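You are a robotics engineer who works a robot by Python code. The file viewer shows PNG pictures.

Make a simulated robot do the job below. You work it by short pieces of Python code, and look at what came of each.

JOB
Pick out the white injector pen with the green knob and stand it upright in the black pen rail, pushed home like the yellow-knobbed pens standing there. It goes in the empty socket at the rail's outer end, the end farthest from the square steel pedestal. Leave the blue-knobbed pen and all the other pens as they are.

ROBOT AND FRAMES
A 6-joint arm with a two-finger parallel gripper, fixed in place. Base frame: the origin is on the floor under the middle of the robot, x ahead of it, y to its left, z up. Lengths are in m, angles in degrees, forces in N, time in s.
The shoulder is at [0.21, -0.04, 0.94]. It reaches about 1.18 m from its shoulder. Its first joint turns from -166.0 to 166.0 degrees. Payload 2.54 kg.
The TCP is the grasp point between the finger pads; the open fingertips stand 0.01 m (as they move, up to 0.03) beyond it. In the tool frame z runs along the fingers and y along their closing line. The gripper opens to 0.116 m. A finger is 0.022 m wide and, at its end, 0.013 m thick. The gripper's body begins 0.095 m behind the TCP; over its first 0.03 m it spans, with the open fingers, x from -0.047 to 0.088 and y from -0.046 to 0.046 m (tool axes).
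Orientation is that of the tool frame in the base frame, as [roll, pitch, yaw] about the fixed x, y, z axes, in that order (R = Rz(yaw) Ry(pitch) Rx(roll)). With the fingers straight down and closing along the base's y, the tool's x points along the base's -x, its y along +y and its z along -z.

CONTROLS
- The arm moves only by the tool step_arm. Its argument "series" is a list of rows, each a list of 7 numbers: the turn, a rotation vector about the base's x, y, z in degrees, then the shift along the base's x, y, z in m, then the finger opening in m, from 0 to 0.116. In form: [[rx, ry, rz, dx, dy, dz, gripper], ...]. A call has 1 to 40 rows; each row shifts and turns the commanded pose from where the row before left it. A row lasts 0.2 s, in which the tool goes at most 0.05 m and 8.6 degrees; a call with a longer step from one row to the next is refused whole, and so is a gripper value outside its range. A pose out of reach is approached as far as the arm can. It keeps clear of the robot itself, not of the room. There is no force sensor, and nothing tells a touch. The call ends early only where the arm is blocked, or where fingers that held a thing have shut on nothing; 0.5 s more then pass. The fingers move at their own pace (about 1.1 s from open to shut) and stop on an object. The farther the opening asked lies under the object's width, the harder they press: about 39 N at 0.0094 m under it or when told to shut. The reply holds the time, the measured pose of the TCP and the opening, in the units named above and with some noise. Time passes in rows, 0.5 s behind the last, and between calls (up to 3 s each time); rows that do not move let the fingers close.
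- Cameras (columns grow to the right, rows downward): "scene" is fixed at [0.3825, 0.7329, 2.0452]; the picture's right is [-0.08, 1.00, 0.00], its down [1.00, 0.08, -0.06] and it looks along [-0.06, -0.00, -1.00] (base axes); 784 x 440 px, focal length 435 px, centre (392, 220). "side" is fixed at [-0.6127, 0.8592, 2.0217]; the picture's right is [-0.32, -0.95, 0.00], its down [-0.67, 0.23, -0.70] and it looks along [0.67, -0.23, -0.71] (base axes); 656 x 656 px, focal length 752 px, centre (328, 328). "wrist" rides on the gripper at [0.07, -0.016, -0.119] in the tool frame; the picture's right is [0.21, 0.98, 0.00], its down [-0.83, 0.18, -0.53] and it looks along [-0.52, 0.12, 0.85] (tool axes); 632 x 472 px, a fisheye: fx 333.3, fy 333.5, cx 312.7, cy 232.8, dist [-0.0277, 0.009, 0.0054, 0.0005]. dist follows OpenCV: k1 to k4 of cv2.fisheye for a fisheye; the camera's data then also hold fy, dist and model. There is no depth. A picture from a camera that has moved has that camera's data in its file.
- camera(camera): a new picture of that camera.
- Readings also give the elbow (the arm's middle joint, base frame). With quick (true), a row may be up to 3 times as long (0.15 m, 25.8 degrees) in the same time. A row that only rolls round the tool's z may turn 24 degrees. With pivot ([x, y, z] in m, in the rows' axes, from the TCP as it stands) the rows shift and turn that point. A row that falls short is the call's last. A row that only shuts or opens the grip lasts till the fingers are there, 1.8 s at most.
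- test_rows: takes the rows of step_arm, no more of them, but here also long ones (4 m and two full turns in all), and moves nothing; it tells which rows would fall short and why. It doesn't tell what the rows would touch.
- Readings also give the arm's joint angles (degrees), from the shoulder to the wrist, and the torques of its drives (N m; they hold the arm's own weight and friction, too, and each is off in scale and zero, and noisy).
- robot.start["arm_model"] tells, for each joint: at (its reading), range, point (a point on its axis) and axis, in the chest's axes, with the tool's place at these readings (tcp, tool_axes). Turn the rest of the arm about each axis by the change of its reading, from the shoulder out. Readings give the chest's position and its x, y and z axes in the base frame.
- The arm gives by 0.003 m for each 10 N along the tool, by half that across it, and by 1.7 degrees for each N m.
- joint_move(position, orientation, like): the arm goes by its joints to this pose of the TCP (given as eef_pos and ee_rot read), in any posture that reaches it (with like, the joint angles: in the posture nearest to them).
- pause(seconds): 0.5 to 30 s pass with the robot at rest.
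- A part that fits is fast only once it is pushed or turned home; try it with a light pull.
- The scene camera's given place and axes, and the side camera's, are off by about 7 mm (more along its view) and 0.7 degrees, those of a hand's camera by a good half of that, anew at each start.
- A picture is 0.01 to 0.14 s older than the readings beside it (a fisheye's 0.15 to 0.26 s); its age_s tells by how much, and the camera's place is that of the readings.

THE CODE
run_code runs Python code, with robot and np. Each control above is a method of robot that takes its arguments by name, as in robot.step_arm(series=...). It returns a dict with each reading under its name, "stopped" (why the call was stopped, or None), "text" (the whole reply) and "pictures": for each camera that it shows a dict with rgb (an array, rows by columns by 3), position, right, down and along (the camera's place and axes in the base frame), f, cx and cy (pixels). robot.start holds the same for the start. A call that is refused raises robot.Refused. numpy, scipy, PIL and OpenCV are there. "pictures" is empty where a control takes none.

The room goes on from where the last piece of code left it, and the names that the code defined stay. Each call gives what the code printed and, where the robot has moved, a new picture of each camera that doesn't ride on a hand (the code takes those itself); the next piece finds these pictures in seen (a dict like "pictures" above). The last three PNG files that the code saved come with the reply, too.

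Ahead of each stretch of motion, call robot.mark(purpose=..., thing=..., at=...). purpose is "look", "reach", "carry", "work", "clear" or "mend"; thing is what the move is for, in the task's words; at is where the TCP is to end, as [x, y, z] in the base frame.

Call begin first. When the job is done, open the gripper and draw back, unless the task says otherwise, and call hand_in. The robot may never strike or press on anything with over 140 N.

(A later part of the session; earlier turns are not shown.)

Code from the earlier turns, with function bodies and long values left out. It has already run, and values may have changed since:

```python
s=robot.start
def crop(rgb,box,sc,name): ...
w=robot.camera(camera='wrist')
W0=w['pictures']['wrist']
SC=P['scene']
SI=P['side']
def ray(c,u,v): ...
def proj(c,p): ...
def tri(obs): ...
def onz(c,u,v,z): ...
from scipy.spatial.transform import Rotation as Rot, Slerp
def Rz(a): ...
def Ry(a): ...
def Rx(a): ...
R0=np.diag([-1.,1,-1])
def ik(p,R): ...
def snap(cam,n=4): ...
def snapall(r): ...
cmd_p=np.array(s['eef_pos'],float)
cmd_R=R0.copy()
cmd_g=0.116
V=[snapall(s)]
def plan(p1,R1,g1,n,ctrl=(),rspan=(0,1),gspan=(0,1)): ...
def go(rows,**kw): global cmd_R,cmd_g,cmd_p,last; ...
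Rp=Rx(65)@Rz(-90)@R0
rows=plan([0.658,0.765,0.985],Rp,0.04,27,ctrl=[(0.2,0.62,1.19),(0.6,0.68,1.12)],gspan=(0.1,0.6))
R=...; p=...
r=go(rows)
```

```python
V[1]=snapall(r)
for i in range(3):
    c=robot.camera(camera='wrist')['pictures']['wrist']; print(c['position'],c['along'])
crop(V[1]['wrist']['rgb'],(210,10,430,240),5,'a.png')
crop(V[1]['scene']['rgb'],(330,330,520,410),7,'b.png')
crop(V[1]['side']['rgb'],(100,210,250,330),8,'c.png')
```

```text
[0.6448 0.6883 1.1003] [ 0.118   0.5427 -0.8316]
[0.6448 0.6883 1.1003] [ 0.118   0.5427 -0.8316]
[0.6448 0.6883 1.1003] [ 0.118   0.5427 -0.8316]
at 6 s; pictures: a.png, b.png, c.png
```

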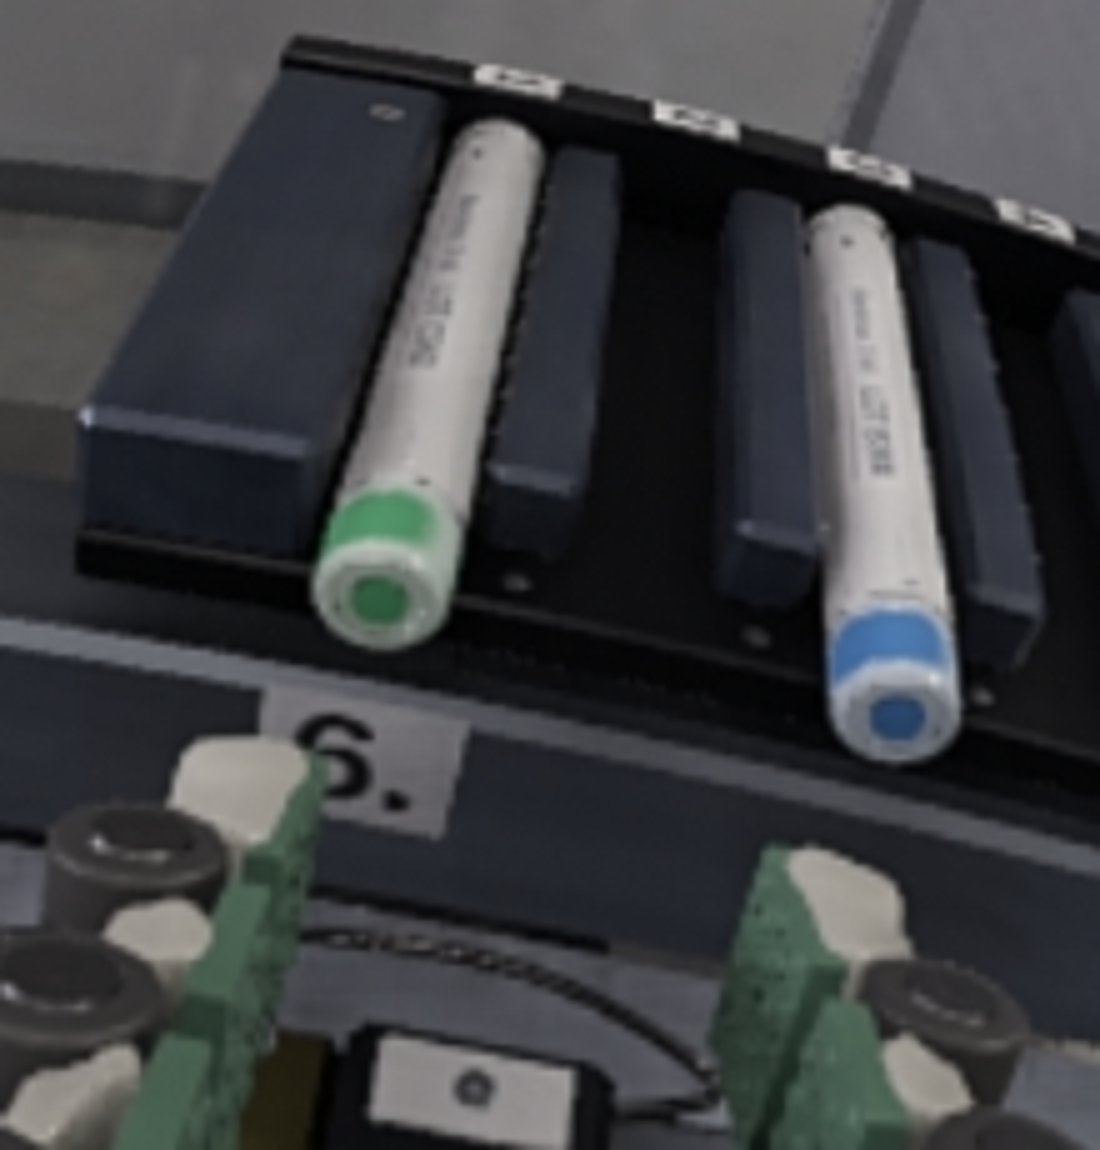

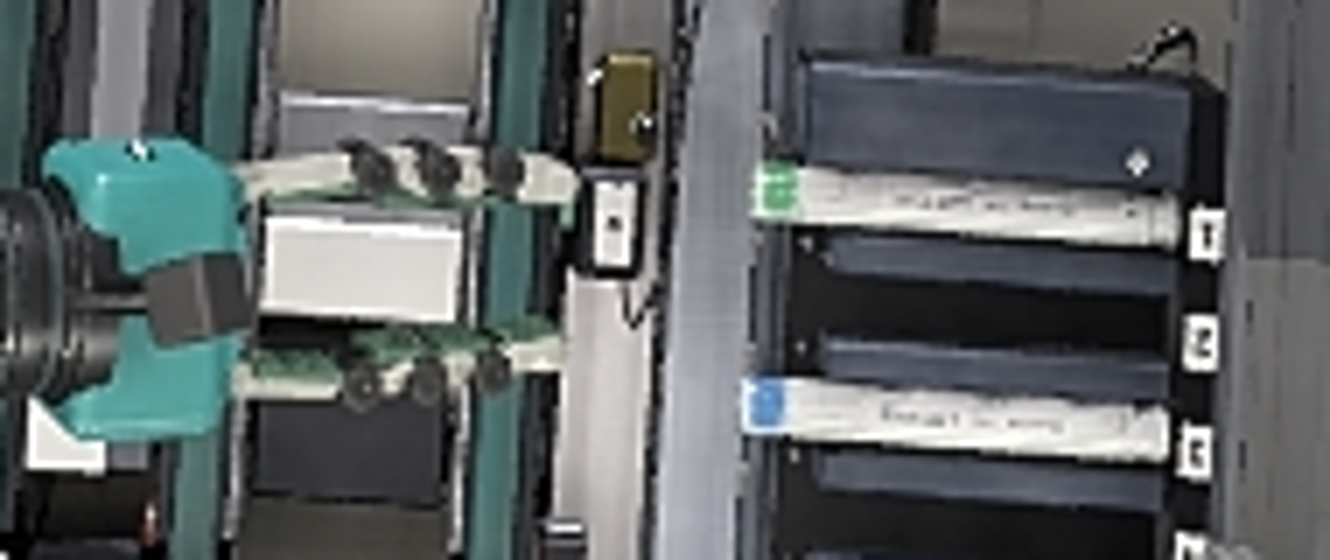

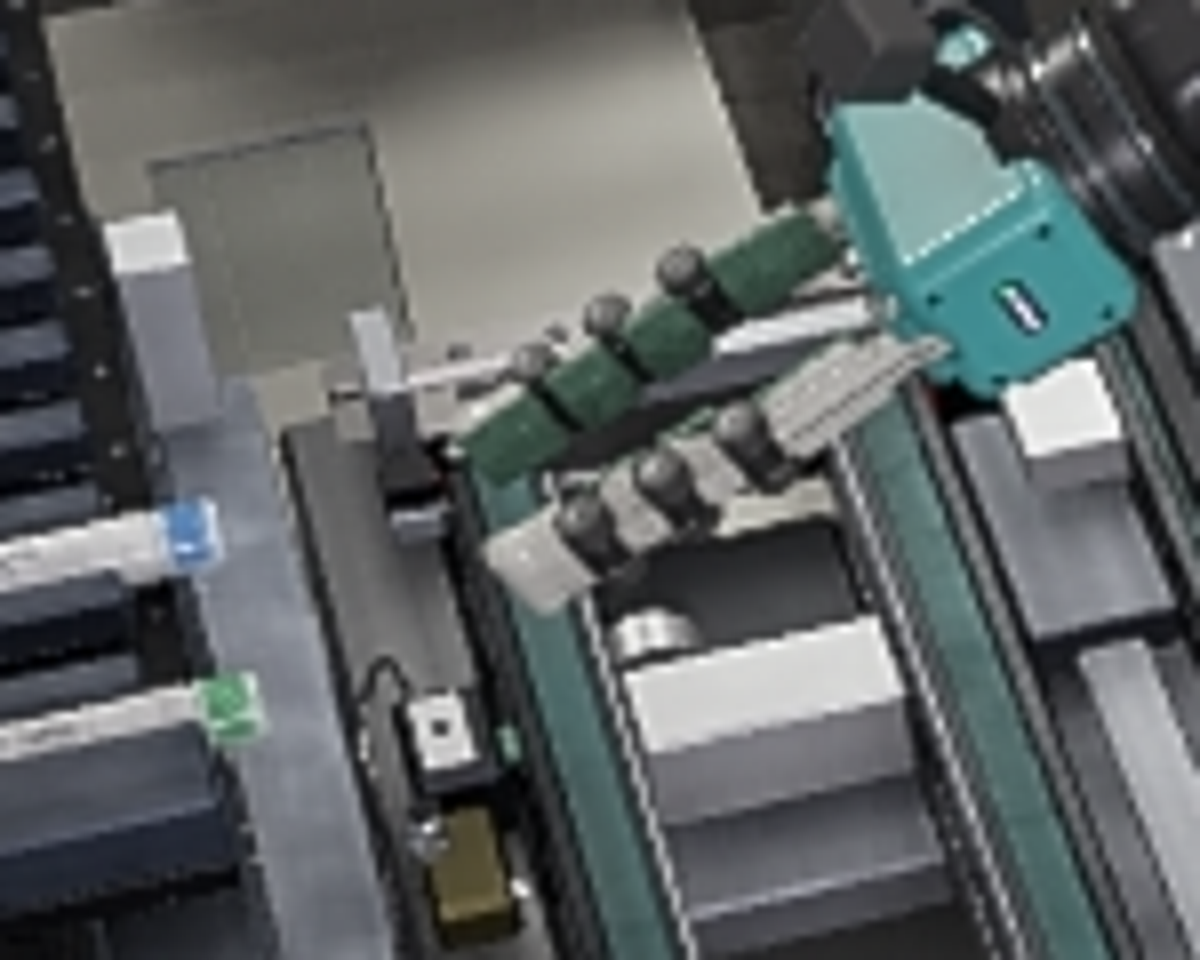

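```python
r2=robot.pause(seconds=0.5); print(r2['text'])
c=snap('wrist'); print({a:b for a,b in c.items() if a!='rgb'})
print(np.abs(c['rgb'].astype(float)-V[1]['wrist']['rgb']).mean())
def camR(c): return np.array([c['right'],c['down'],c['along']]).T
for rr,cc in ((s,W0),(r,V[1]['wrist']),(r2,c)):
    R=Rot.from_euler('xyz',rr['ee_rot'],degrees=True).as_matrix()
    print((R.T@(cc['position']-rr['eef_pos'])).round(4),(R.T@camR(cc)).round(4).T.tolist())
```

```text
time: 6.9
eef_pos: [0.6597, 0.7644, 0.9878]
ee_rot: [179.2, -64.8, 90.8]
grip_width: 0.0415
joint angles: [-52.3, 40.0, 0.0, 118.2, 52.5, 44.3, 118.4]
joint torques: [0.46, -24.06, 0.35, -13.87, 1.07, -0.66, 0.05]
elbow: [0.3818, 0.186, 1.2796]
chest position: [0.2107, 0.0009, 0.9378]
chest axes: [[1.0, 0.0, -0.0008], [0.0, 1.0, -0.0016], [0.0008, 0.0016, 1.0]]
{'position': array([0.6448, 0.6883, 1.1003]), 'right': array([0.9754, 0.094 , 0.1997]), 'down': array([ 0.1865, -0.8345, -0.5184]), 'along': array([ 0.118 ,  0.5429, -0.8314]), 'f': 333.3, 'cx': 312.7, 'cy': 232.8, 'fy': 333.5, 'dist': array([-0.0277,  0.009 ,  0.0054,  0.0005]), 'model': 'fisheye', 'age_s': 0.235}
6.975094757920332
[ 0.0692 -0.0147 -0.1181] [[0.2165, 0.9763, -0.0012], [-0.8248, 0.1822, -0.5352], [-0.5223, 0.1168, 0.8447]]
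[ 0.0695 -0.0143 -0.1168] [[0.215, 0.9766, 0.0014], [-0.8254, 0.1824, -0.5344], [-0.5221, 0.1138, 0.8453]]
[ 0.0695 -0.0143 -0.1168] [[0.2149, 0.9767, 0.0013], [-0.8254, 0.1823, -0.5341], [-0.5218, 0.1138, 0.8454]]
at 7 s; pictures: scene, side
```

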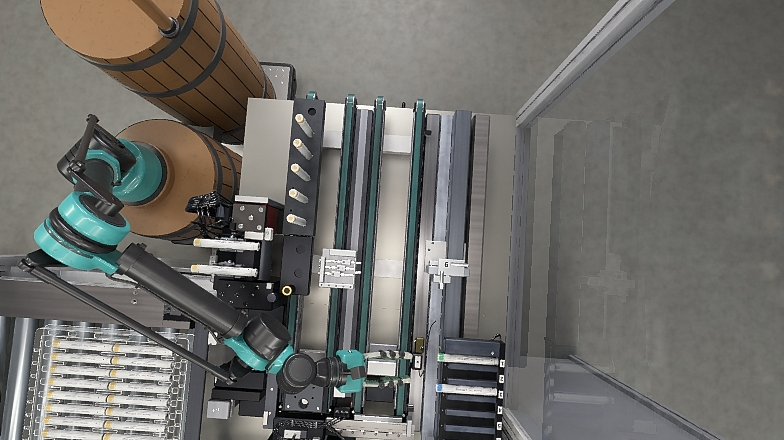

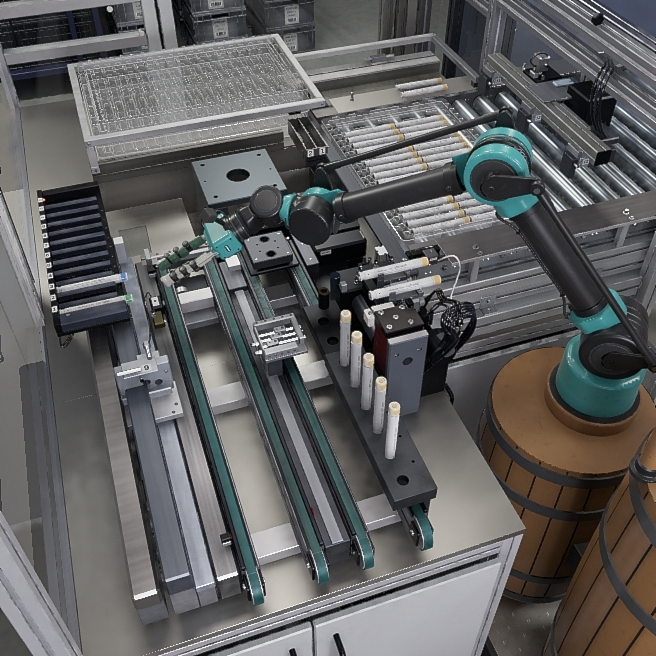

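```python
from scipy.optimize import least_squares
V[1]=snapall(r2)
# tool pose from the wrist camera's given pose
CT=np.array([[0.2160,0.9764,0.0],[-0.8252,0.1826,-0.5345],[-0.5219,0.1155,0.8452]]).T
CT=Rot.from_matrix(CT).as_matrix(); ct=np.array([0.07,-0.016,-0.119])
def toolpose(v):
    c=v['wrist']; R=Rot.from_matrix(camR(c)).as_matrix()@CT.T; return c['position']-R@ct,R
def adj(c,d):
    R=Rot.from_matrix(camR(c)).as_matrix(); R2=R@Rot.from_rotvec(d[3:],degrees=True).as_matrix()
    o=dict(c); o['position']=c['position']+R@d[:3]/1000; o['right'],o['down'],o['along']=R2.T; return o
OBS=[]  # name, cam, view, u, v, sigma
def add(cam,view,org,sc,d,sig=None):
    for k,(X,Y) in d.items(): OBS.append((k,cam,view,org[0]+X/sc,org[1]+Y/sc,sig or (0.6 if cam=='wrist' else 0.35)))
add('scene',0,(260,80),6,dict(sock=(312,189),top1=(236,228),top2=(223,377),top3=(211,526),top4=(198,678),top5=(185,829),cp=(388,122),cm=(206,110)))
add('side',0,(320,360),7,dict(sock=(581,842),top1=(520,320),top2=(428,143),cp=(522,993),cm=(820,895),h1=(652,710)))
add('side',0,(170,130),4,dict(top3=(794,907),top4=(746,818),top5=(703,733),post=(614,641),tw=(903,747),pl1=(346,516),pl2=(472,490),pl3=(435,415),pl4=(313,439)))
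add('scene',0,(180,190),4,dict(post=(427,401),tw=(283,110),pl1=(561,750),pl2=(443,742),pl3=(432,866),pl4=(551,874)))
add('wrist',0,(260,110),5,dict(sock=(327,362),top1=(267,1016),cp=(497,245),cm=(127,172),h1=(153,457)))
add('wrist',0,(0,0),2,dict(top2=(600,708),top3=(581,768),tw=(413,771),post=(521,828)))
add('wrist',1,(210,10),5,dict(gk=(380,599),bk=(896,717),screw=(386,111),l1=(516,80),l2=(695,119),l3=(869,167),sens=(474,1087),s1=(516,580),s2=(756,636),s3=(982,696),c1=(88,415)))
add('scene',1,(330,330),7,dict(gk=(755,189),bk=(744,403),screw=(1137,161),l1=(1207,236),l2=(1200,341),l3=(1193,453),sens=(614,223),s1=(807,244),s2=(800,346),s3=(794,456),c1=(812,66)))
add('side',1,(30,240),8,dict(gk=(820,462),bk=(776,290),screw=(303,599),l1=(196,553),l2=(185,460),l3=(174,372),sens=(1001,488),s2=(716,373),c1=(778,563)))
# knuckles (tool points, mirrored): K<open><n><side>
add('wrist',1,(0,0),2,{'Kb1-':(476,354),'Kb2-':(441,413),'Kb3-':(398,492),'Kb1+':(799,420),'Kb2+':(830,487),'Kb3+':(868,573)})
add('wrist',0,(0,0),2,{'Ka1-':(263,366),'Ka2-':(193,433),'Ka3-':(103,525),'Ka1+':(985,505),'Ka2+':(1033,582),'Ka3+':(1094,683)})
add('scene',1,(330,330),7,{'Kb1-':(505,168),'Kb2-':(438,168),'Kb3-':(372,170),'Kb1+':(492,372),'Kb2+':(427,383),'Kb3+':(362,386)},0.6)
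add('side',1,(100,210),8,{'Kb1-':(578,513),'Kb2-':(655,470),'Kb3-':(736,425),'Kb1+':(531,360),'Kb2+':(604,313),'Kb3+':(680,265)},0.6)
add('side',0,(320,360),7,{'Ka3+':(627,452),'Ka2+':(622,524),'Ka1+':(612,599)},0.7)
def BA(verbose=True,extra=None):
    key=lambda k:k[:-1] if k[0]=='K' else k
    names=sorted({key(o[0]) for o in OBS}); TP=[toolpose(v) for v in V]
    x0=[np.zeros(18)]
    for n in names:
        if n[0]=='K': x0.append([12,35,-30])
        elif n[0]=='T': x0.append([30,0,80])
        else: x0.append(1000*tri([(V[o[2]][o[1]],o[3],o[4]) for o in OBS if o[0]==n])[0])
    x0=np.concatenate(x0); ix={n:18+3*i for i,n in enumerate(names)}; ci=dict(scene=0,side=6,wrist=12)
    pri=np.array([5,5,9,.5,.5,.5]*2+[3,3,4,.3,.3,.3])
    def res(x):
        cams={}; out=[]
        for k,cam,vi,u,v,sg in OBS:
            if (cam,vi) not in cams: cams[cam,vi]=adj(V[vi][cam],x[ci[cam]:ci[cam]+6])
            p=x[ix[key(k)]:ix[key(k)]+3]/1000
            if k[0]=='K': p=TP[vi][0]+TP[vi][1]@(p*[1,1 if k[-1]=='+' else -1,1])
            if k[0]=='T': p=TP[vi][0]+TP[vi][1]@p
            out+=list((proj(cams[cam,vi],p)-[u,v])/sg)
        out+=list(x[:18]/pri)
        ks=np.array([x[ix[n]] for n in names if n[0]=='K']); out+=list((ks-ks.mean())/0.7)
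        if extra: out+=list(extra({n:x[ix[n]:ix[n]+3] for n in names}))
        return np.array(out)
    so=least_squares(res,x0,loss='soft_l1',f_scale=2); x=so.x
    sd=np.sqrt(np.diag(np.linalg.pinv(so.jac.T@so.jac)))
    if verbose:
        print('cost',so.cost,len(so.fun)-len(x)); print(x[:18].reshape(3,6).round(2)); print(sd[:18].reshape(3,6).round(2))
        for n in names: print(n,x[ix[n]:ix[n]+3].round(1),sd[ix[n]:ix[n]+3].round(1))
        for i,o in enumerate(OBS):
            if np.abs(so.fun[2*i:2*i+2]).max()>2: print('big',o[:3],so.fun[2*i:2*i+2].round(1))
    return {c:x[i:i+6] for c,i in ci.items()},{n:x[ix[n]:ix[n]+3]/1000 for n in names}
def level(q):
    o=[]
    for grp in (['top1','top2','top3','top4','top5'],['sock','cp','cm','h1'],['l1','l2','l3'],['s1','s2','s3'],['gk','bk'],['pl1','pl2','pl3','pl4']):
        z=np.array([q[n][2] for n in grp]); o+=list((z-z.mean())/0.4)
    return o
D,Q=BA(extra=level)
for v in V: print(toolpose(v)[0],v['r']['eef_pos'],Rot.from_matrix(toolpose(v)[1]@v['cmd'][1].T).as_rotvec(degrees=True))
```

```text
cost 23.939853689960593 123
[[ 0.24 -2.82 -0.72  0.41 -0.03  0.25]
 [ 2.36 -4.38  2.11  0.41  0.05  0.32]
 [ 1.33  1.09  2.4  -0.2  -0.7  -0.02]]
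[[3.27 3.6  2.87 0.18 0.19 0.11]
 [2.81 3.45 3.95 0.15 0.13 0.12]
 [0.45 1.41 2.02 0.14 0.14 0.06]]
Ka1 [ 13.2  70.7 -19.2] [1.5 0.7 1.9]
Ka2 [ 12.9  71.  -42.9] [1.5 0.7 1.7]
Ka3 [ 13.   71.7 -66.9] [1.5 0.7 1.7]
Kb1 [12.2 33.8  2.5] [1.4 0.3 1.8]
Kb2 [ 11.7  34.7 -21.5] [1.4 0.3 1.8]
Kb3 [ 11.9  35.1 -45.2] [1.4 0.4 1.8]
bk [713.6 864.7 947. ] [0.6 1.8 1.7]
c1 [592.4 880.4 958.3] [0.5 1.7 1.7]
cm [  5.9 449.1 931.3] [1.4 0.7 2.4]
cp [  4.9 527.7 931.1] [1.4 0.7 2.3]
gk [639.1 864.3 947.2] [0.4 1.7 1.6]
h1 [ 69.1 466.1 931.3] [1.4 0.7 2.4]
l1 [ 639.2 1020.7  963.8] [0.6 2.  1.7]
l2 [ 676.1 1020.4  963.9] [0.6 2.  1.7]
l3 [ 713.6 1020.2  963.8] [0.7 2.1 1.7]
pl1 [721.6 572.1 908.6] [1.5 1.6 2.7]
pl2 [721.4 496.  908.4] [1.5 1.6 2.7]
pl3 [798.6 495.8 908.4] [1.7 1.7 2.7]
pl4 [798.7 571.7 908.5] [1.6 1.7 2.7]
post [499.5 482.8 973.2] [1.3 1.2 2.4]
s1 [658.  885.4 938.3] [0.5 1.9 1.7]
s2 [695.1 885.2 938.3] [0.6 1.8 1.7]
s3 [732.9 885.2 938.2] [0.7 1.9 1.7]
screw [616.2 996.5 961. ] [0.6 1.9 1.8]
sens [665.7 818.9 901.3] [0.5 1.7 1.8]
sock [ 38.6 498.2 931.5] [1.4 0.7 2.3]
top1 [  96.   498.9 1066.7] [1.4 0.6 1.9]
top2 [ 154.1  498.6 1066.8] [1.3 0.6 1.9]
top3 [ 211.8  499.  1066.8] [1.2 0.7 1.9]
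top4 [ 269.8  499.1 1066.7] [1.2 0.8 1.9]
top5 [ 327.4  498.8 1066.8] [1.1 0.9 1.9]
tw [ 330.1  394.5 1022.7] [1.3 0.9 2.2]
[-0.03183855  0.47258099  1.13983362] [-0.0327, 0.4711, 1.1407] [-0.02339894 -0.03284533  0.02420366]
[0.66113373 0.76622283 0.98637791] [0.6597, 0.7644, 0.9878] [-0.19005455 -0.24836866  0.11716292]
at 7 s; pictures: none, as the robot has not moved
```

```python
Rp=Rx(70)@Rz(-90)@R0
tgt=[0.636,0.811,0.9657]
robot.mark(purpose='reach',thing='white injector pen with the green knob',at=tgt)
r=go(plan(tgt,Rp,0.04,6,ctrl=[(0.640,0.785,0.975)]))
```

```text
time: 8.5
eef_pos: [0.6359, 0.8088, 0.9688]
ee_rot: [179.6, -69.7, 89.9]
grip_width: 0.0415
joint angles: [-55.5, 44.3, 0.0, 121.0, 56.8, 39.1, 116.8]
joint torques: [0.24, -25.74, -0.22, -13.63, 0.99, -0.74, 0.04]
elbow: [0.3862, 0.2181, 1.2583]
joints allow a turn about the tool's z of: [50.0, -290.0]
chest position: [0.2107, 0.001, 0.9378]
chest axes: [[1.0, 0.0, -0.0008], [0.0, 1.0, -0.0017], [0.0008, 0.0017, 1.0]]
cmd [0.636  0.811  0.9657] [180. -70.  90.]
at 9 s; pictures: scene, side
```

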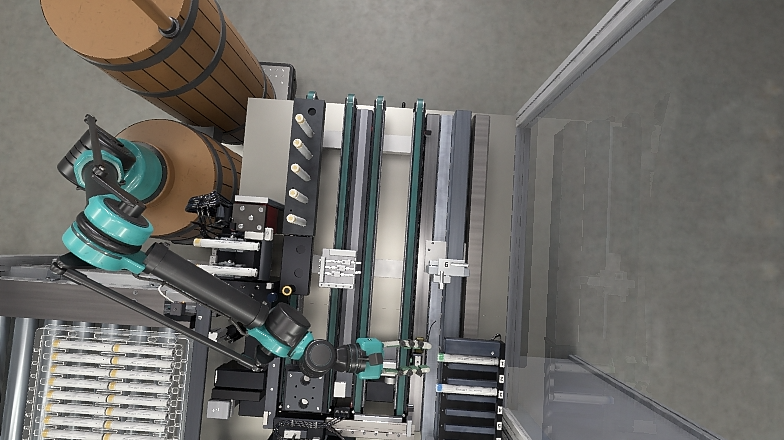

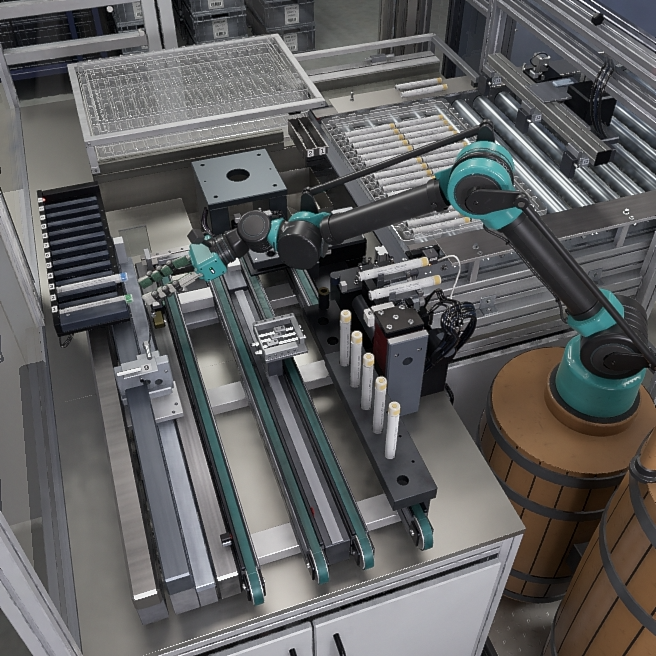

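```python
V.append(snapall(r))
print(toolpose(V[2]))
crop(V[2]['wrist']['rgb'],(220,10,480,250),5,'a.png')
crop(V[2]['scene']['rgb'],(350,325,520,405),8,'b.png')
crop(V[2]['side']['rgb'],(100,230,230,330),9,'c.png')
```

```text
(array([0.63692361, 0.80969993, 0.96845878]), array([[ 1.35988381e-03,  9.99995485e-01,  2.67962019e-03],
       [ 3.45838920e-01, -2.98457278e-03,  9.38289153e-01],
       [ 9.38292914e-01, -3.49247271e-04, -3.45841417e-01]]))
at 9 s; pictures: a.png, b.png, c.png
```

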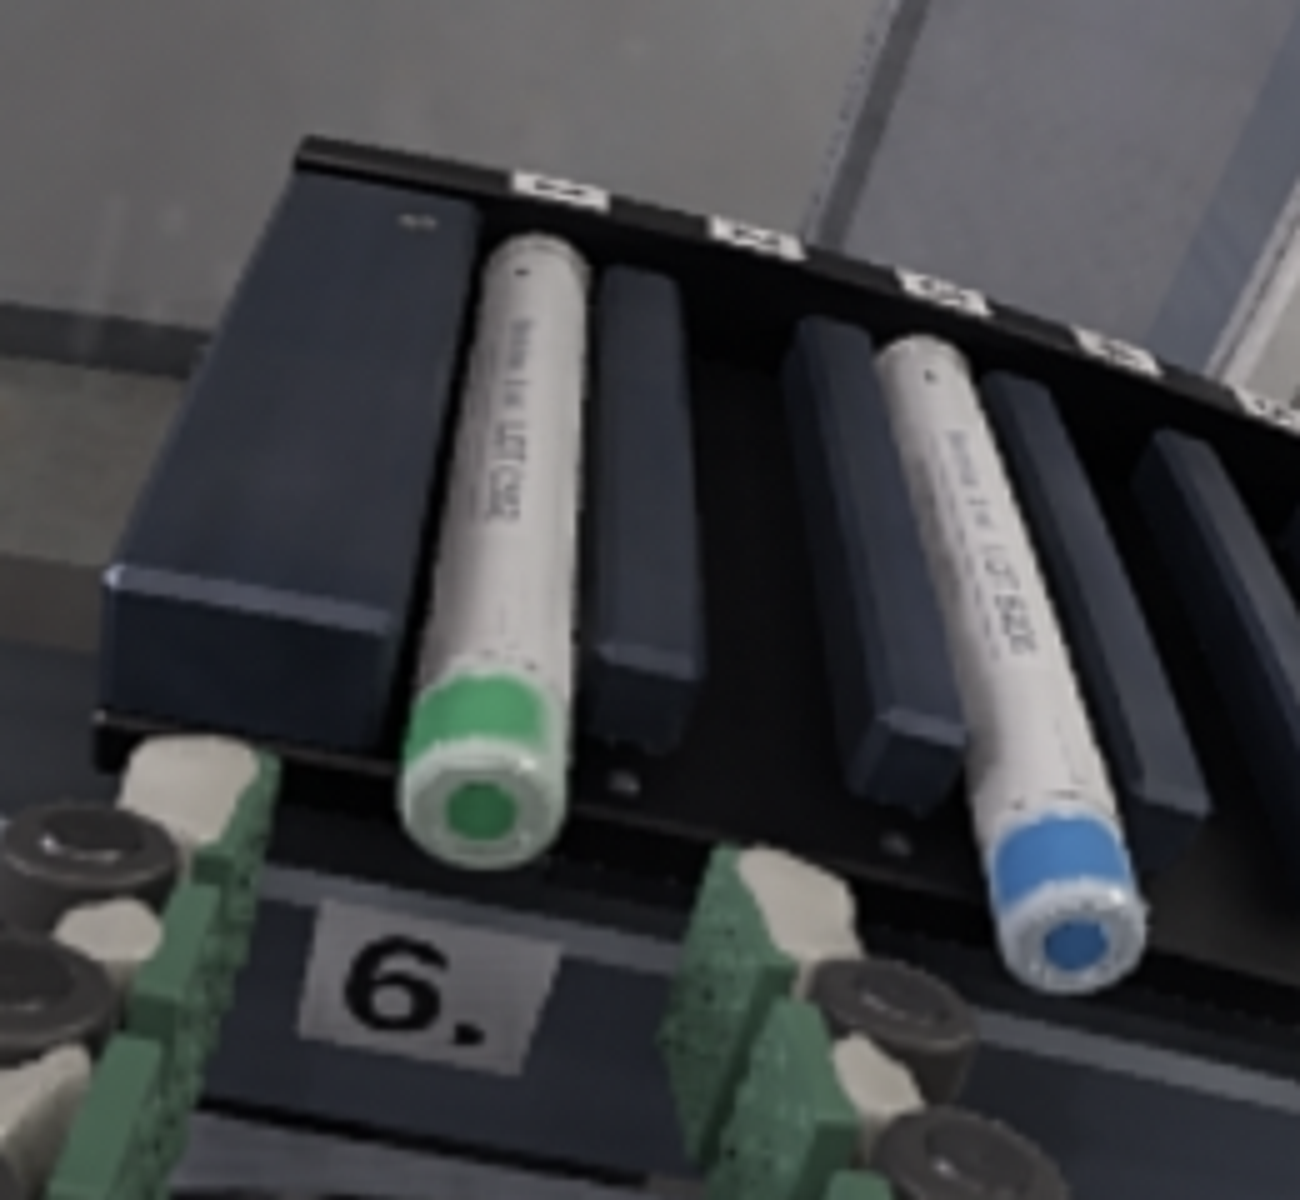

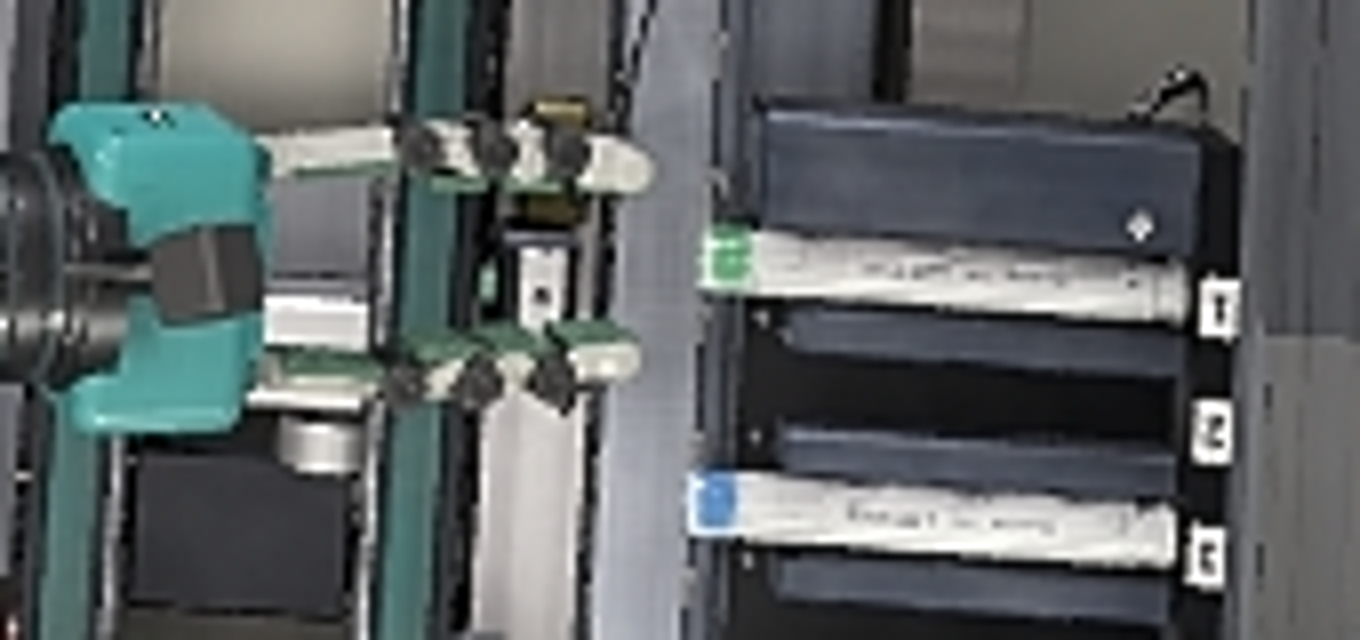

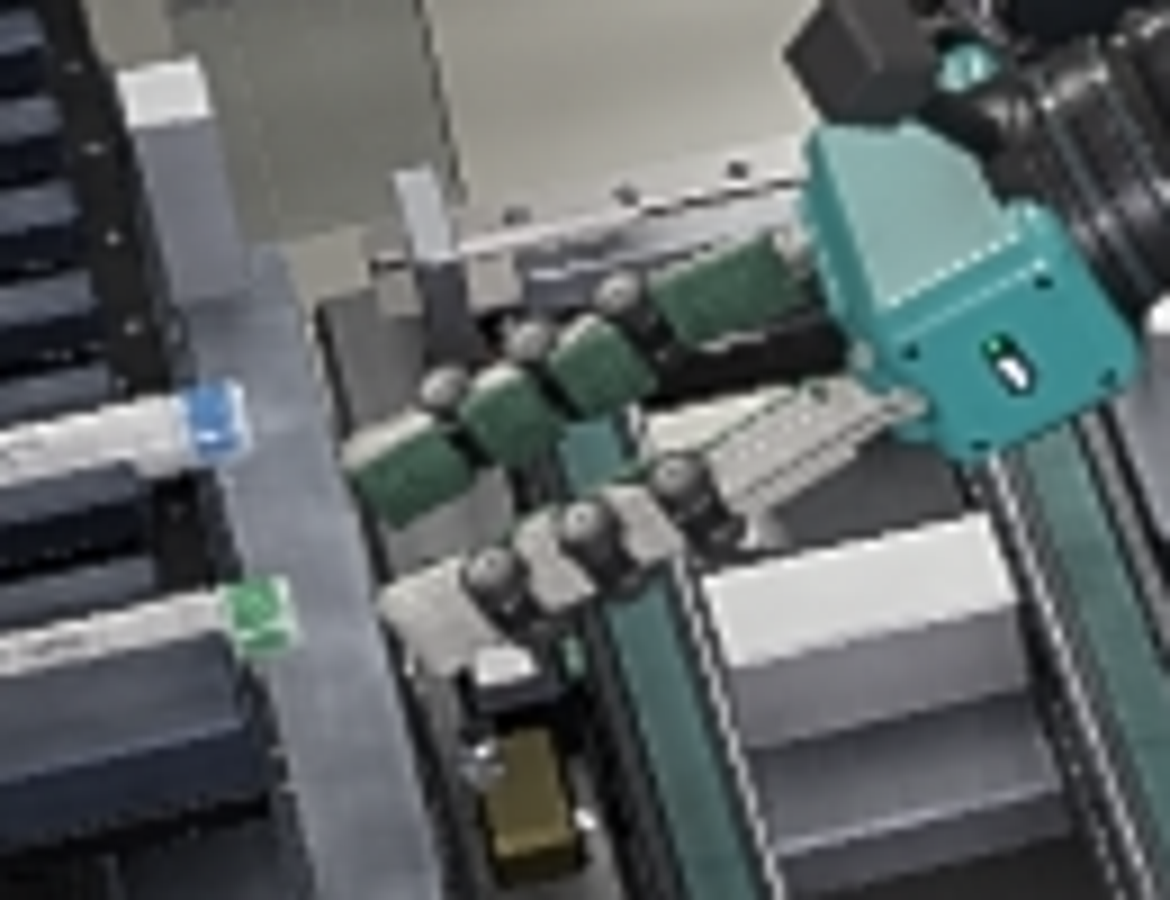

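```python
add('wrist',2,(220,10),5,dict(gk=(481,811),bk=(1076,944),screw=(417,220),l1=(560,190),l2=(756,237),l3=(944,291),s1=(624,781),s2=(896,842),c1=(114,575),c2=(386,622),d1=(521,272),d2=(931,375),n1=(323,903),n2=(560,945),n3=(518,1075)))
add('wrist',1,(210,10),5,dict(c2=(303,446),d1=(477,152),d2=(847,241),n1=(266,686),n2=(474,707),n3=(441,839)))
add('scene',2,(350,325),8,{'Kb1-':(569,156),'Kb2-':(495,151),'Kb3-':(421,150),'Kb1+':(553,388),'Kb2+':(478,389),'Kb3+':(403,387)},0.6)
add('side',2,(100,230),9,{'Kb1-':(487,567),'Kb2-':(583,519),'Kb3-':(675,473),'Kb1+':(441,384),'Kb2+':(528,338),'Kb3+':(618,291)},0.6)
D,Q=BA(extra=level)
def WC(i): return adj(V[i]['wrist'],D['wrist'])
def toolray(i,u,v):
    o,d=ray(WC(i),u,v); p,R=toolpose(V[i]); return R.T@(o-p),R.T@d
for nm,X,Y,xx in (('L tip',276,757,.011),('R tip',718,848,.011),('R tip low',664,1025,-.011),('R back',760,958,.011),('R back low',695,1175,-.011)):
    o,d=toolray(2,220+X/5,10+Y/5); print(nm,(o+d*(xx-o[0])/d[0]).round(4))
o1,d1=ray(WC(2),220+399/5,10+800/5);o2,d2=ray(WC(2),220+567/5,10+815/5)
print('dia',np.arccos(d1@d2)*np.linalg.norm(Q['gk']-o1))
```

```text
cost 58.677605255123574 171
[[ 1.36 -3.9   2.45  0.35 -0.09  0.07]
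 [ 3.1  -2.53  4.84  0.45 -0.01  0.17]
 [ 1.24  0.67  4.96 -0.26 -0.78 -0.1 ]]
[[3.25 3.57 2.48 0.18 0.18 0.09]
 [2.69 3.16 3.4  0.14 0.12 0.11]
 [0.39 1.16 1.55 0.13 0.13 0.06]]
Ka1 [ 12.2  70.5 -17.1] [1.3 0.7 1.5]
Ka2 [ 11.9  70.9 -40.7] [1.3 0.7 1.3]
Ka3 [ 12.   71.6 -64.7] [1.3 0.7 1.3]
Kb1 [10.8 33.9  5.3] [1.2 0.3 1.3]
Kb2 [ 10.3  34.8 -18.8] [1.2 0.3 1.3]
Kb3 [ 10.6  35.1 -42.7] [1.2 0.3 1.3]
bk [713.  865.8 945.1] [0.5 1.4 1.3]
c1 [591.4 881.2 956.7] [0.4 1.4 1.3]
c2 [623.1 886.2 953.4] [0.4 4.8 3.6]
cm [  7.2 448.6 929.6] [1.2 0.7 2.2]
cp [  6.1 527.1 929.4] [1.2 0.7 2.1]
d1 [ 634.  1016.2  945.4] [ 0.6 10.1  4.6]
d2 [ 711.1 1007.1  949.9] [2.  7.4 3.6]
gk [638.3 865.2 945.3] [0.4 1.4 1.3]
h1 [ 70.3 465.7 929.6] [1.3 0.7 2.2]
l1 [ 638.  1021.4  961.9] [0.5 1.6 1.3]
l2 [ 674.8 1021.2  962. ] [0.6 1.6 1.3]
l3 [ 712.2 1021.2  962. ] [0.6 1.6 1.3]
n1 [622.3 883.3 906.9] [0.5 5.1 5.2]
n2 [656.  886.7 905.4] [0.9 5.1 5.3]
n3 [655.5 881.2 880.7] [0.7 4.3 5.1]
pl1 [721.6 573.4 907.2] [1.4 1.3 2.6]
pl2 [721.8 497.4 907.1] [1.4 1.3 2.6]
pl3 [798.9 497.4 907. ] [1.6 1.4 2.6]
pl4 [798.7 573.3 907.1] [1.6 1.4 2.6]
post [500.1 483.5 971.7] [1.2 1.  2.2]
s1 [657.1 886.4 936.3] [0.4 1.5 1.4]
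s2 [694.3 886.3 936.4] [0.5 1.5 1.3]
s3 [732.3 886.4 936.3] [0.6 1.6 1.4]
screw [614.7 997.1 959.4] [0.6 1.6 1.3]
sens [665.4 820.  899.6] [0.5 1.4 1.6]
sock [ 39.8 497.7 929.8] [1.2 0.7 2.1]
top1 [  96.9  498.7 1065. ] [1.2 0.5 1.5]
top2 [ 155.   498.6 1065. ] [1.1 0.6 1.5]
top3 [ 212.6  499.  1065.1] [1.1 0.6 1.6]
top4 [ 270.5  499.5 1065. ] [1.  0.7 1.6]
top5 [ 328.1  499.2 1065.1] [1.  0.8 1.6]
tw [ 331.1  394.9 1021.2] [1.2 0.8 2. ]
big ('screw', 'wrist', 1) [-2.1 -0.3]
big ('c1', 'wrist', 1) [-2.4 -0.1]
big ('n2', 'wrist', 2) [ 0.8 -2.4]
big ('n2', 'wrist', 1) [-0.9  3.9]
L tip [ 0.011  -0.0216  0.0292]
R tip [0.011  0.0208 0.0292]
R tip low [-0.011   0.0219  0.0335]
R back [0.011  0.0216 0.0067]
R back low [-0.011   0.0223  0.0065]
dia 0.019062030048166125
at 9 s; pictures: none, as the robot has not moved
```

```python
SCc=adj(V[2]['scene'],D['scene']); SIc=adj(V[2]['side'],D['side'])
p,R=toolpose(V[2])
def toolplane(c,u,v,ax,val,i=2):
    p,R=toolpose(V[i]); o,d=ray(c,u,v); o=R.T@(o-p); d=R.T@d; return (o+d*(val-o[ax])/d[ax]).round(4)
print('scene L tip',toolplane(SCc,350+654/8,325+170/8,0,.011),'R tip',toolplane(SCc,350+641/8,325+358/8,0,.011))
print('side R pad top',toolplane(SIc,100+352/9,230+478/9,1,.0208),'low',toolplane(SIc,100+393/9,230+530/9,1,.0208),'back top',toolplane(SIc,100+437/9,230+425/9,1,.0208),'back low',toolplane(SIc,100+478/9,230+475/9,1,.0208))
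print('side L tip',toolplane(SIc,100+380/9,230+605/9,0,.011))
print('block face scene',onz(SCc,350+756/8,325+200/8,0.956),'knob',onz(SCc,350+703/8,325+258/8,0.945))
print('block face wrist top',onz(WC(2),220+300/5,10+620/5,0.9555),'bottom',onz(WC(2),220+300/5,10+740/5,0.9358),'plate edge',onz(WC(2),220+300/5,10+752/5,0.9355))
print('block side',onz(SIc,100+222/9,230+630/9,0.957))
print('band',onz(WC(2),220+485/5,10+676/5,0.9548),onz(WC(2),220+478/5,10+737/5,0.9548))
```

```text
scene L tip [ 0.011  -0.0284  0.0349] R tip [0.011  0.0278 0.035 ]
side R pad top [0.0089 0.0208 0.0338] low [-0.0105  0.0208  0.034 ] back top [0.011  0.0208 0.0097] back low [-0.0078  0.0208  0.0095]
side L tip [ 0.011  -0.0282  0.0338]
block face scene [0.6175761  0.87927993 0.956     ] knob [0.63886012 0.86554969 0.945     ]
block face wrist top [0.61328007 0.88031921 0.9555    ] bottom [0.61554993 0.88214068 0.9358    ] plate edge [0.61588085 0.88025027 0.9355    ]
block side [0.62391056 0.88122719 0.957     ]
band [0.63536904 0.8774864  0.9548    ] [0.63540702 0.86633706 0.9548    ]
at 9 s; pictures: none, as the robot has not moved
```

```python
tgt=cmd_p+[0.001,0.033,-0.0163]
robot.mark(purpose='reach',thing='white injector pen with the green knob',at=tgt.tolist())
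r=go(plan(tgt,Rp,0.034,6))
V.append(snapall(r))
print(toolpose(V[3]))
p,R=toolpose(V[3]); print('knob in tool',R.T@(Q['gk']-p), (proj(WC(3),Q['gk'])-[220,30])*5)
crop(V[3]['wrist']['rgb'],(220,30,480,270),5,'a.png')
crop(V[3]['scene']['rgb'],(410,335,480,385),16,'b.png')
crop(V[3]['side']['rgb'],(100,265,180,330),14,'c.png')
```

```text
time: 10.3
eef_pos: [0.6381, 0.8427, 0.9514]
ee_rot: [-179.7, -70.0, 89.5]
grip_width: 0.0337
joint angles: [-56.8, 48.8, 0.0, 119.8, 56.5, 38.0, 117.6]
joint torques: [0.07, -27.09, 0.5, -14.28, 0.91, -0.62, 0.1]
elbow: [0.3927, 0.2416, 1.2344]
joints allow a turn about the tool's z of: [50.0, -290.0]
chest position: [0.2107, 0.0011, 0.9378]
chest axes: [[1.0, 0.0, -0.0008], [0.0, 1.0, -0.0018], [0.0008, 0.0018, 1.0]]
cmd [0.637  0.844  0.9494] [180. -70.  90.]
(array([0.63803905, 0.84311653, 0.95121073]), array([[ 5.41032401e-03,  9.99984872e-01,  9.91722076e-04],
       [ 3.41318476e-01, -2.77884840e-03,  9.39943603e-01],
       [ 9.39932139e-01, -4.74690637e-03, -3.41328347e-01]]))
knob in tool [0.00197485 0.00019201 0.02278548] [485.00116549 817.09946872]
at 10 s; pictures: scene, side, a.png, b.png, c.png
```

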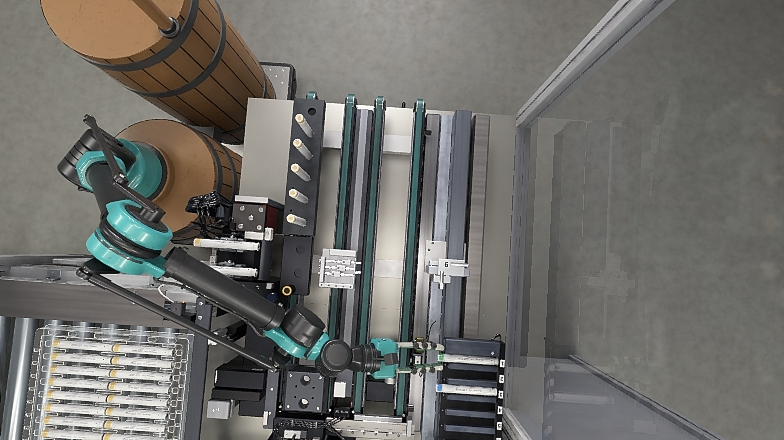

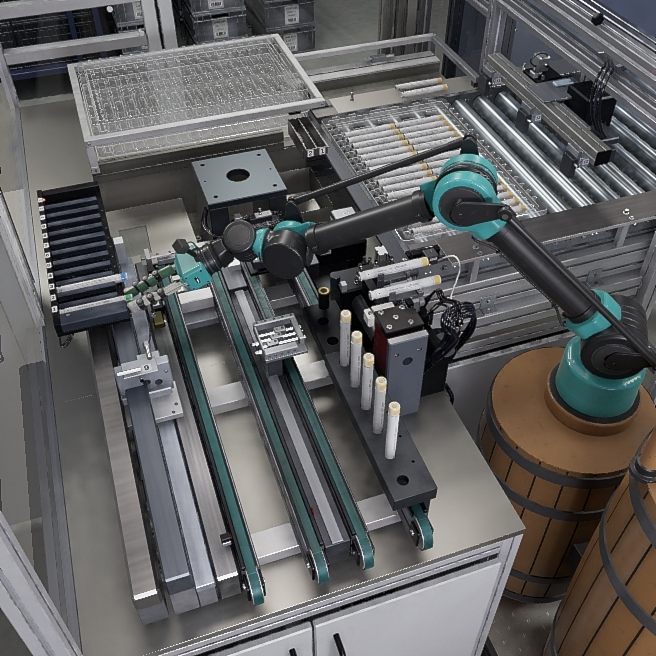

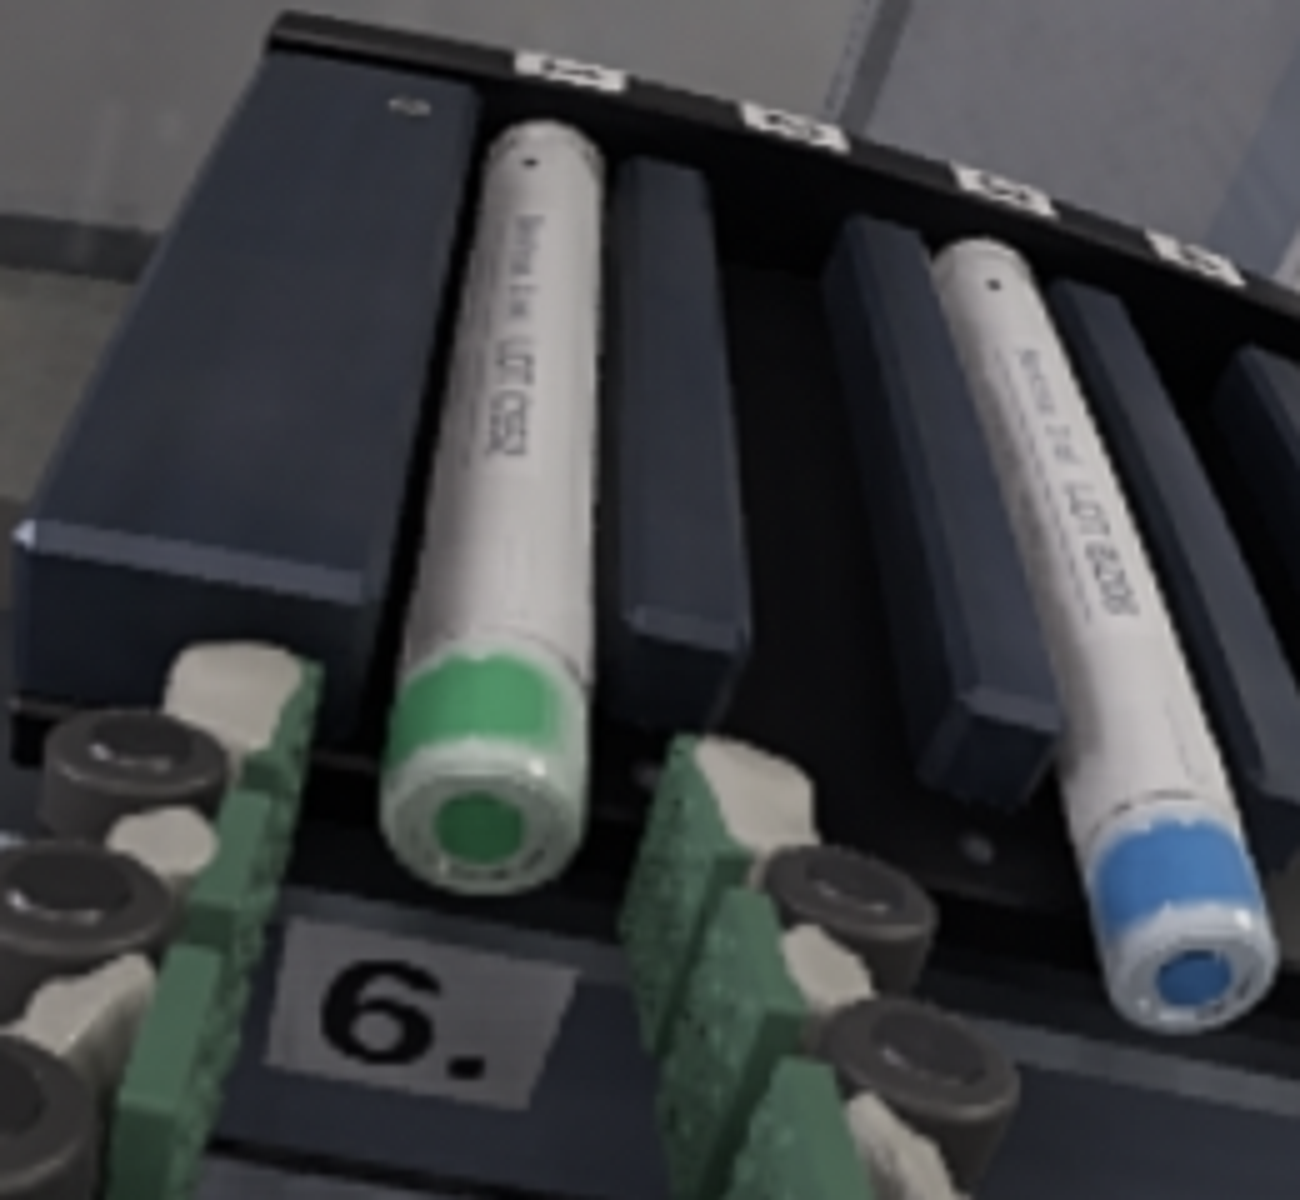

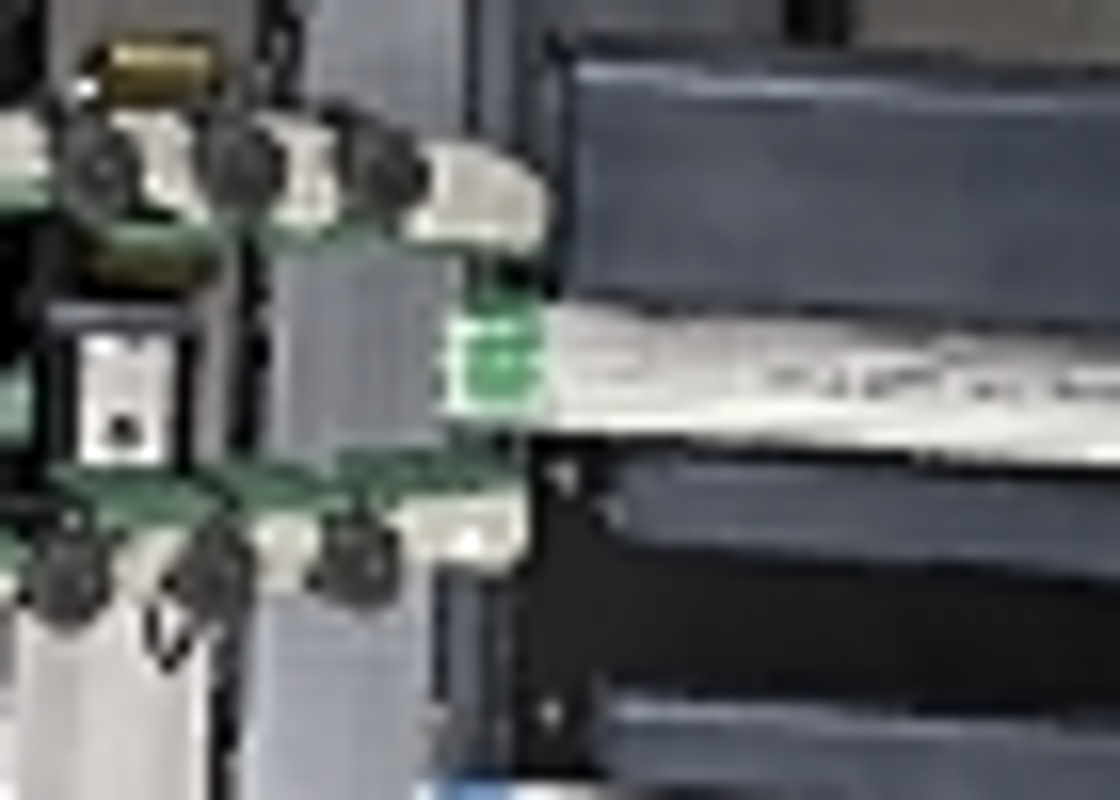

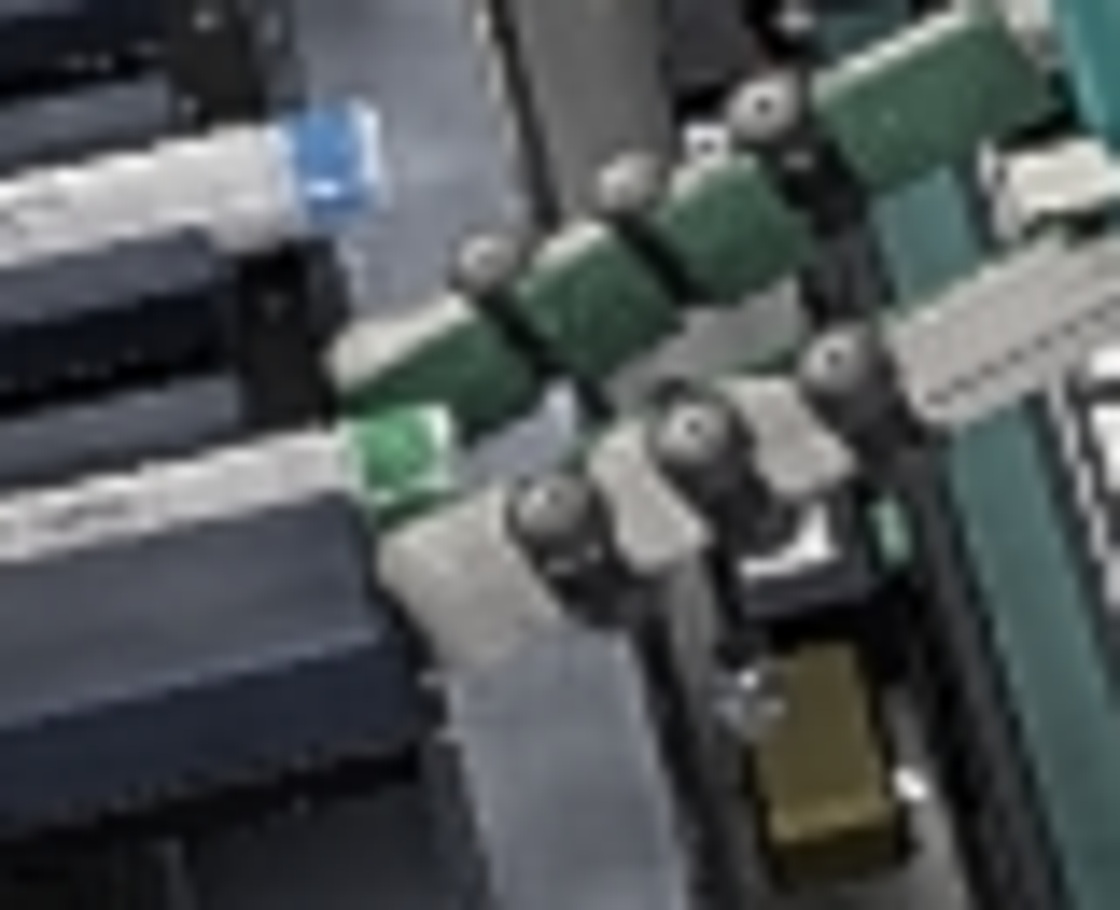

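```python
V[3]=snapall(r)
robot.mark(purpose='reach',thing='white injector pen with the green knob',at=cmd_p.tolist())
r=go([[0,0,0,0,0,0,0.0]])
V.append(snapall(r))
print(toolpose(V[4]))
crop(V[4]['wrist']['rgb'],(220,30,480,270),5,'a.png')
crop(V[4]['scene']['rgb'],(410,335,480,385),16,'b.png')
```

```text
time: 11.5
eef_pos: [0.6379, 0.8426, 0.9514]
ee_rot: [-179.4, -70.0, 89.2]
grip_width: 0.0183
joint angles: [-56.8, 48.8, 0.0, 119.8, 56.5, 38.1, 117.7]
joint torques: [-0.06, -25.84, 0.68, -14.17, 0.79, -0.64, 0.09]
elbow: [0.3927, 0.2416, 1.2344]
joints allow a turn about the tool's z of: [50.0, -290.0]
chest position: [0.2107, 0.0011, 0.9378]
chest axes: [[1.0, 0.0, -0.0008], [0.0, 1.0, -0.0019], [0.0008, 0.0019, 1.0]]
cmd [0.637  0.844  0.9494] [180. -70.  90.]
(array([0.63783063, 0.84301151, 0.95110815]), array([[ 6.16253588e-03,  9.99980874e-01,  5.23611107e-04],
       [ 3.42271186e-01, -2.60129196e-03,  9.39597610e-01],
       [ 9.39581002e-01, -5.61108699e-03, -3.42280670e-01]]))
at 12 s; pictures: scene, side, a.png, b.png
```

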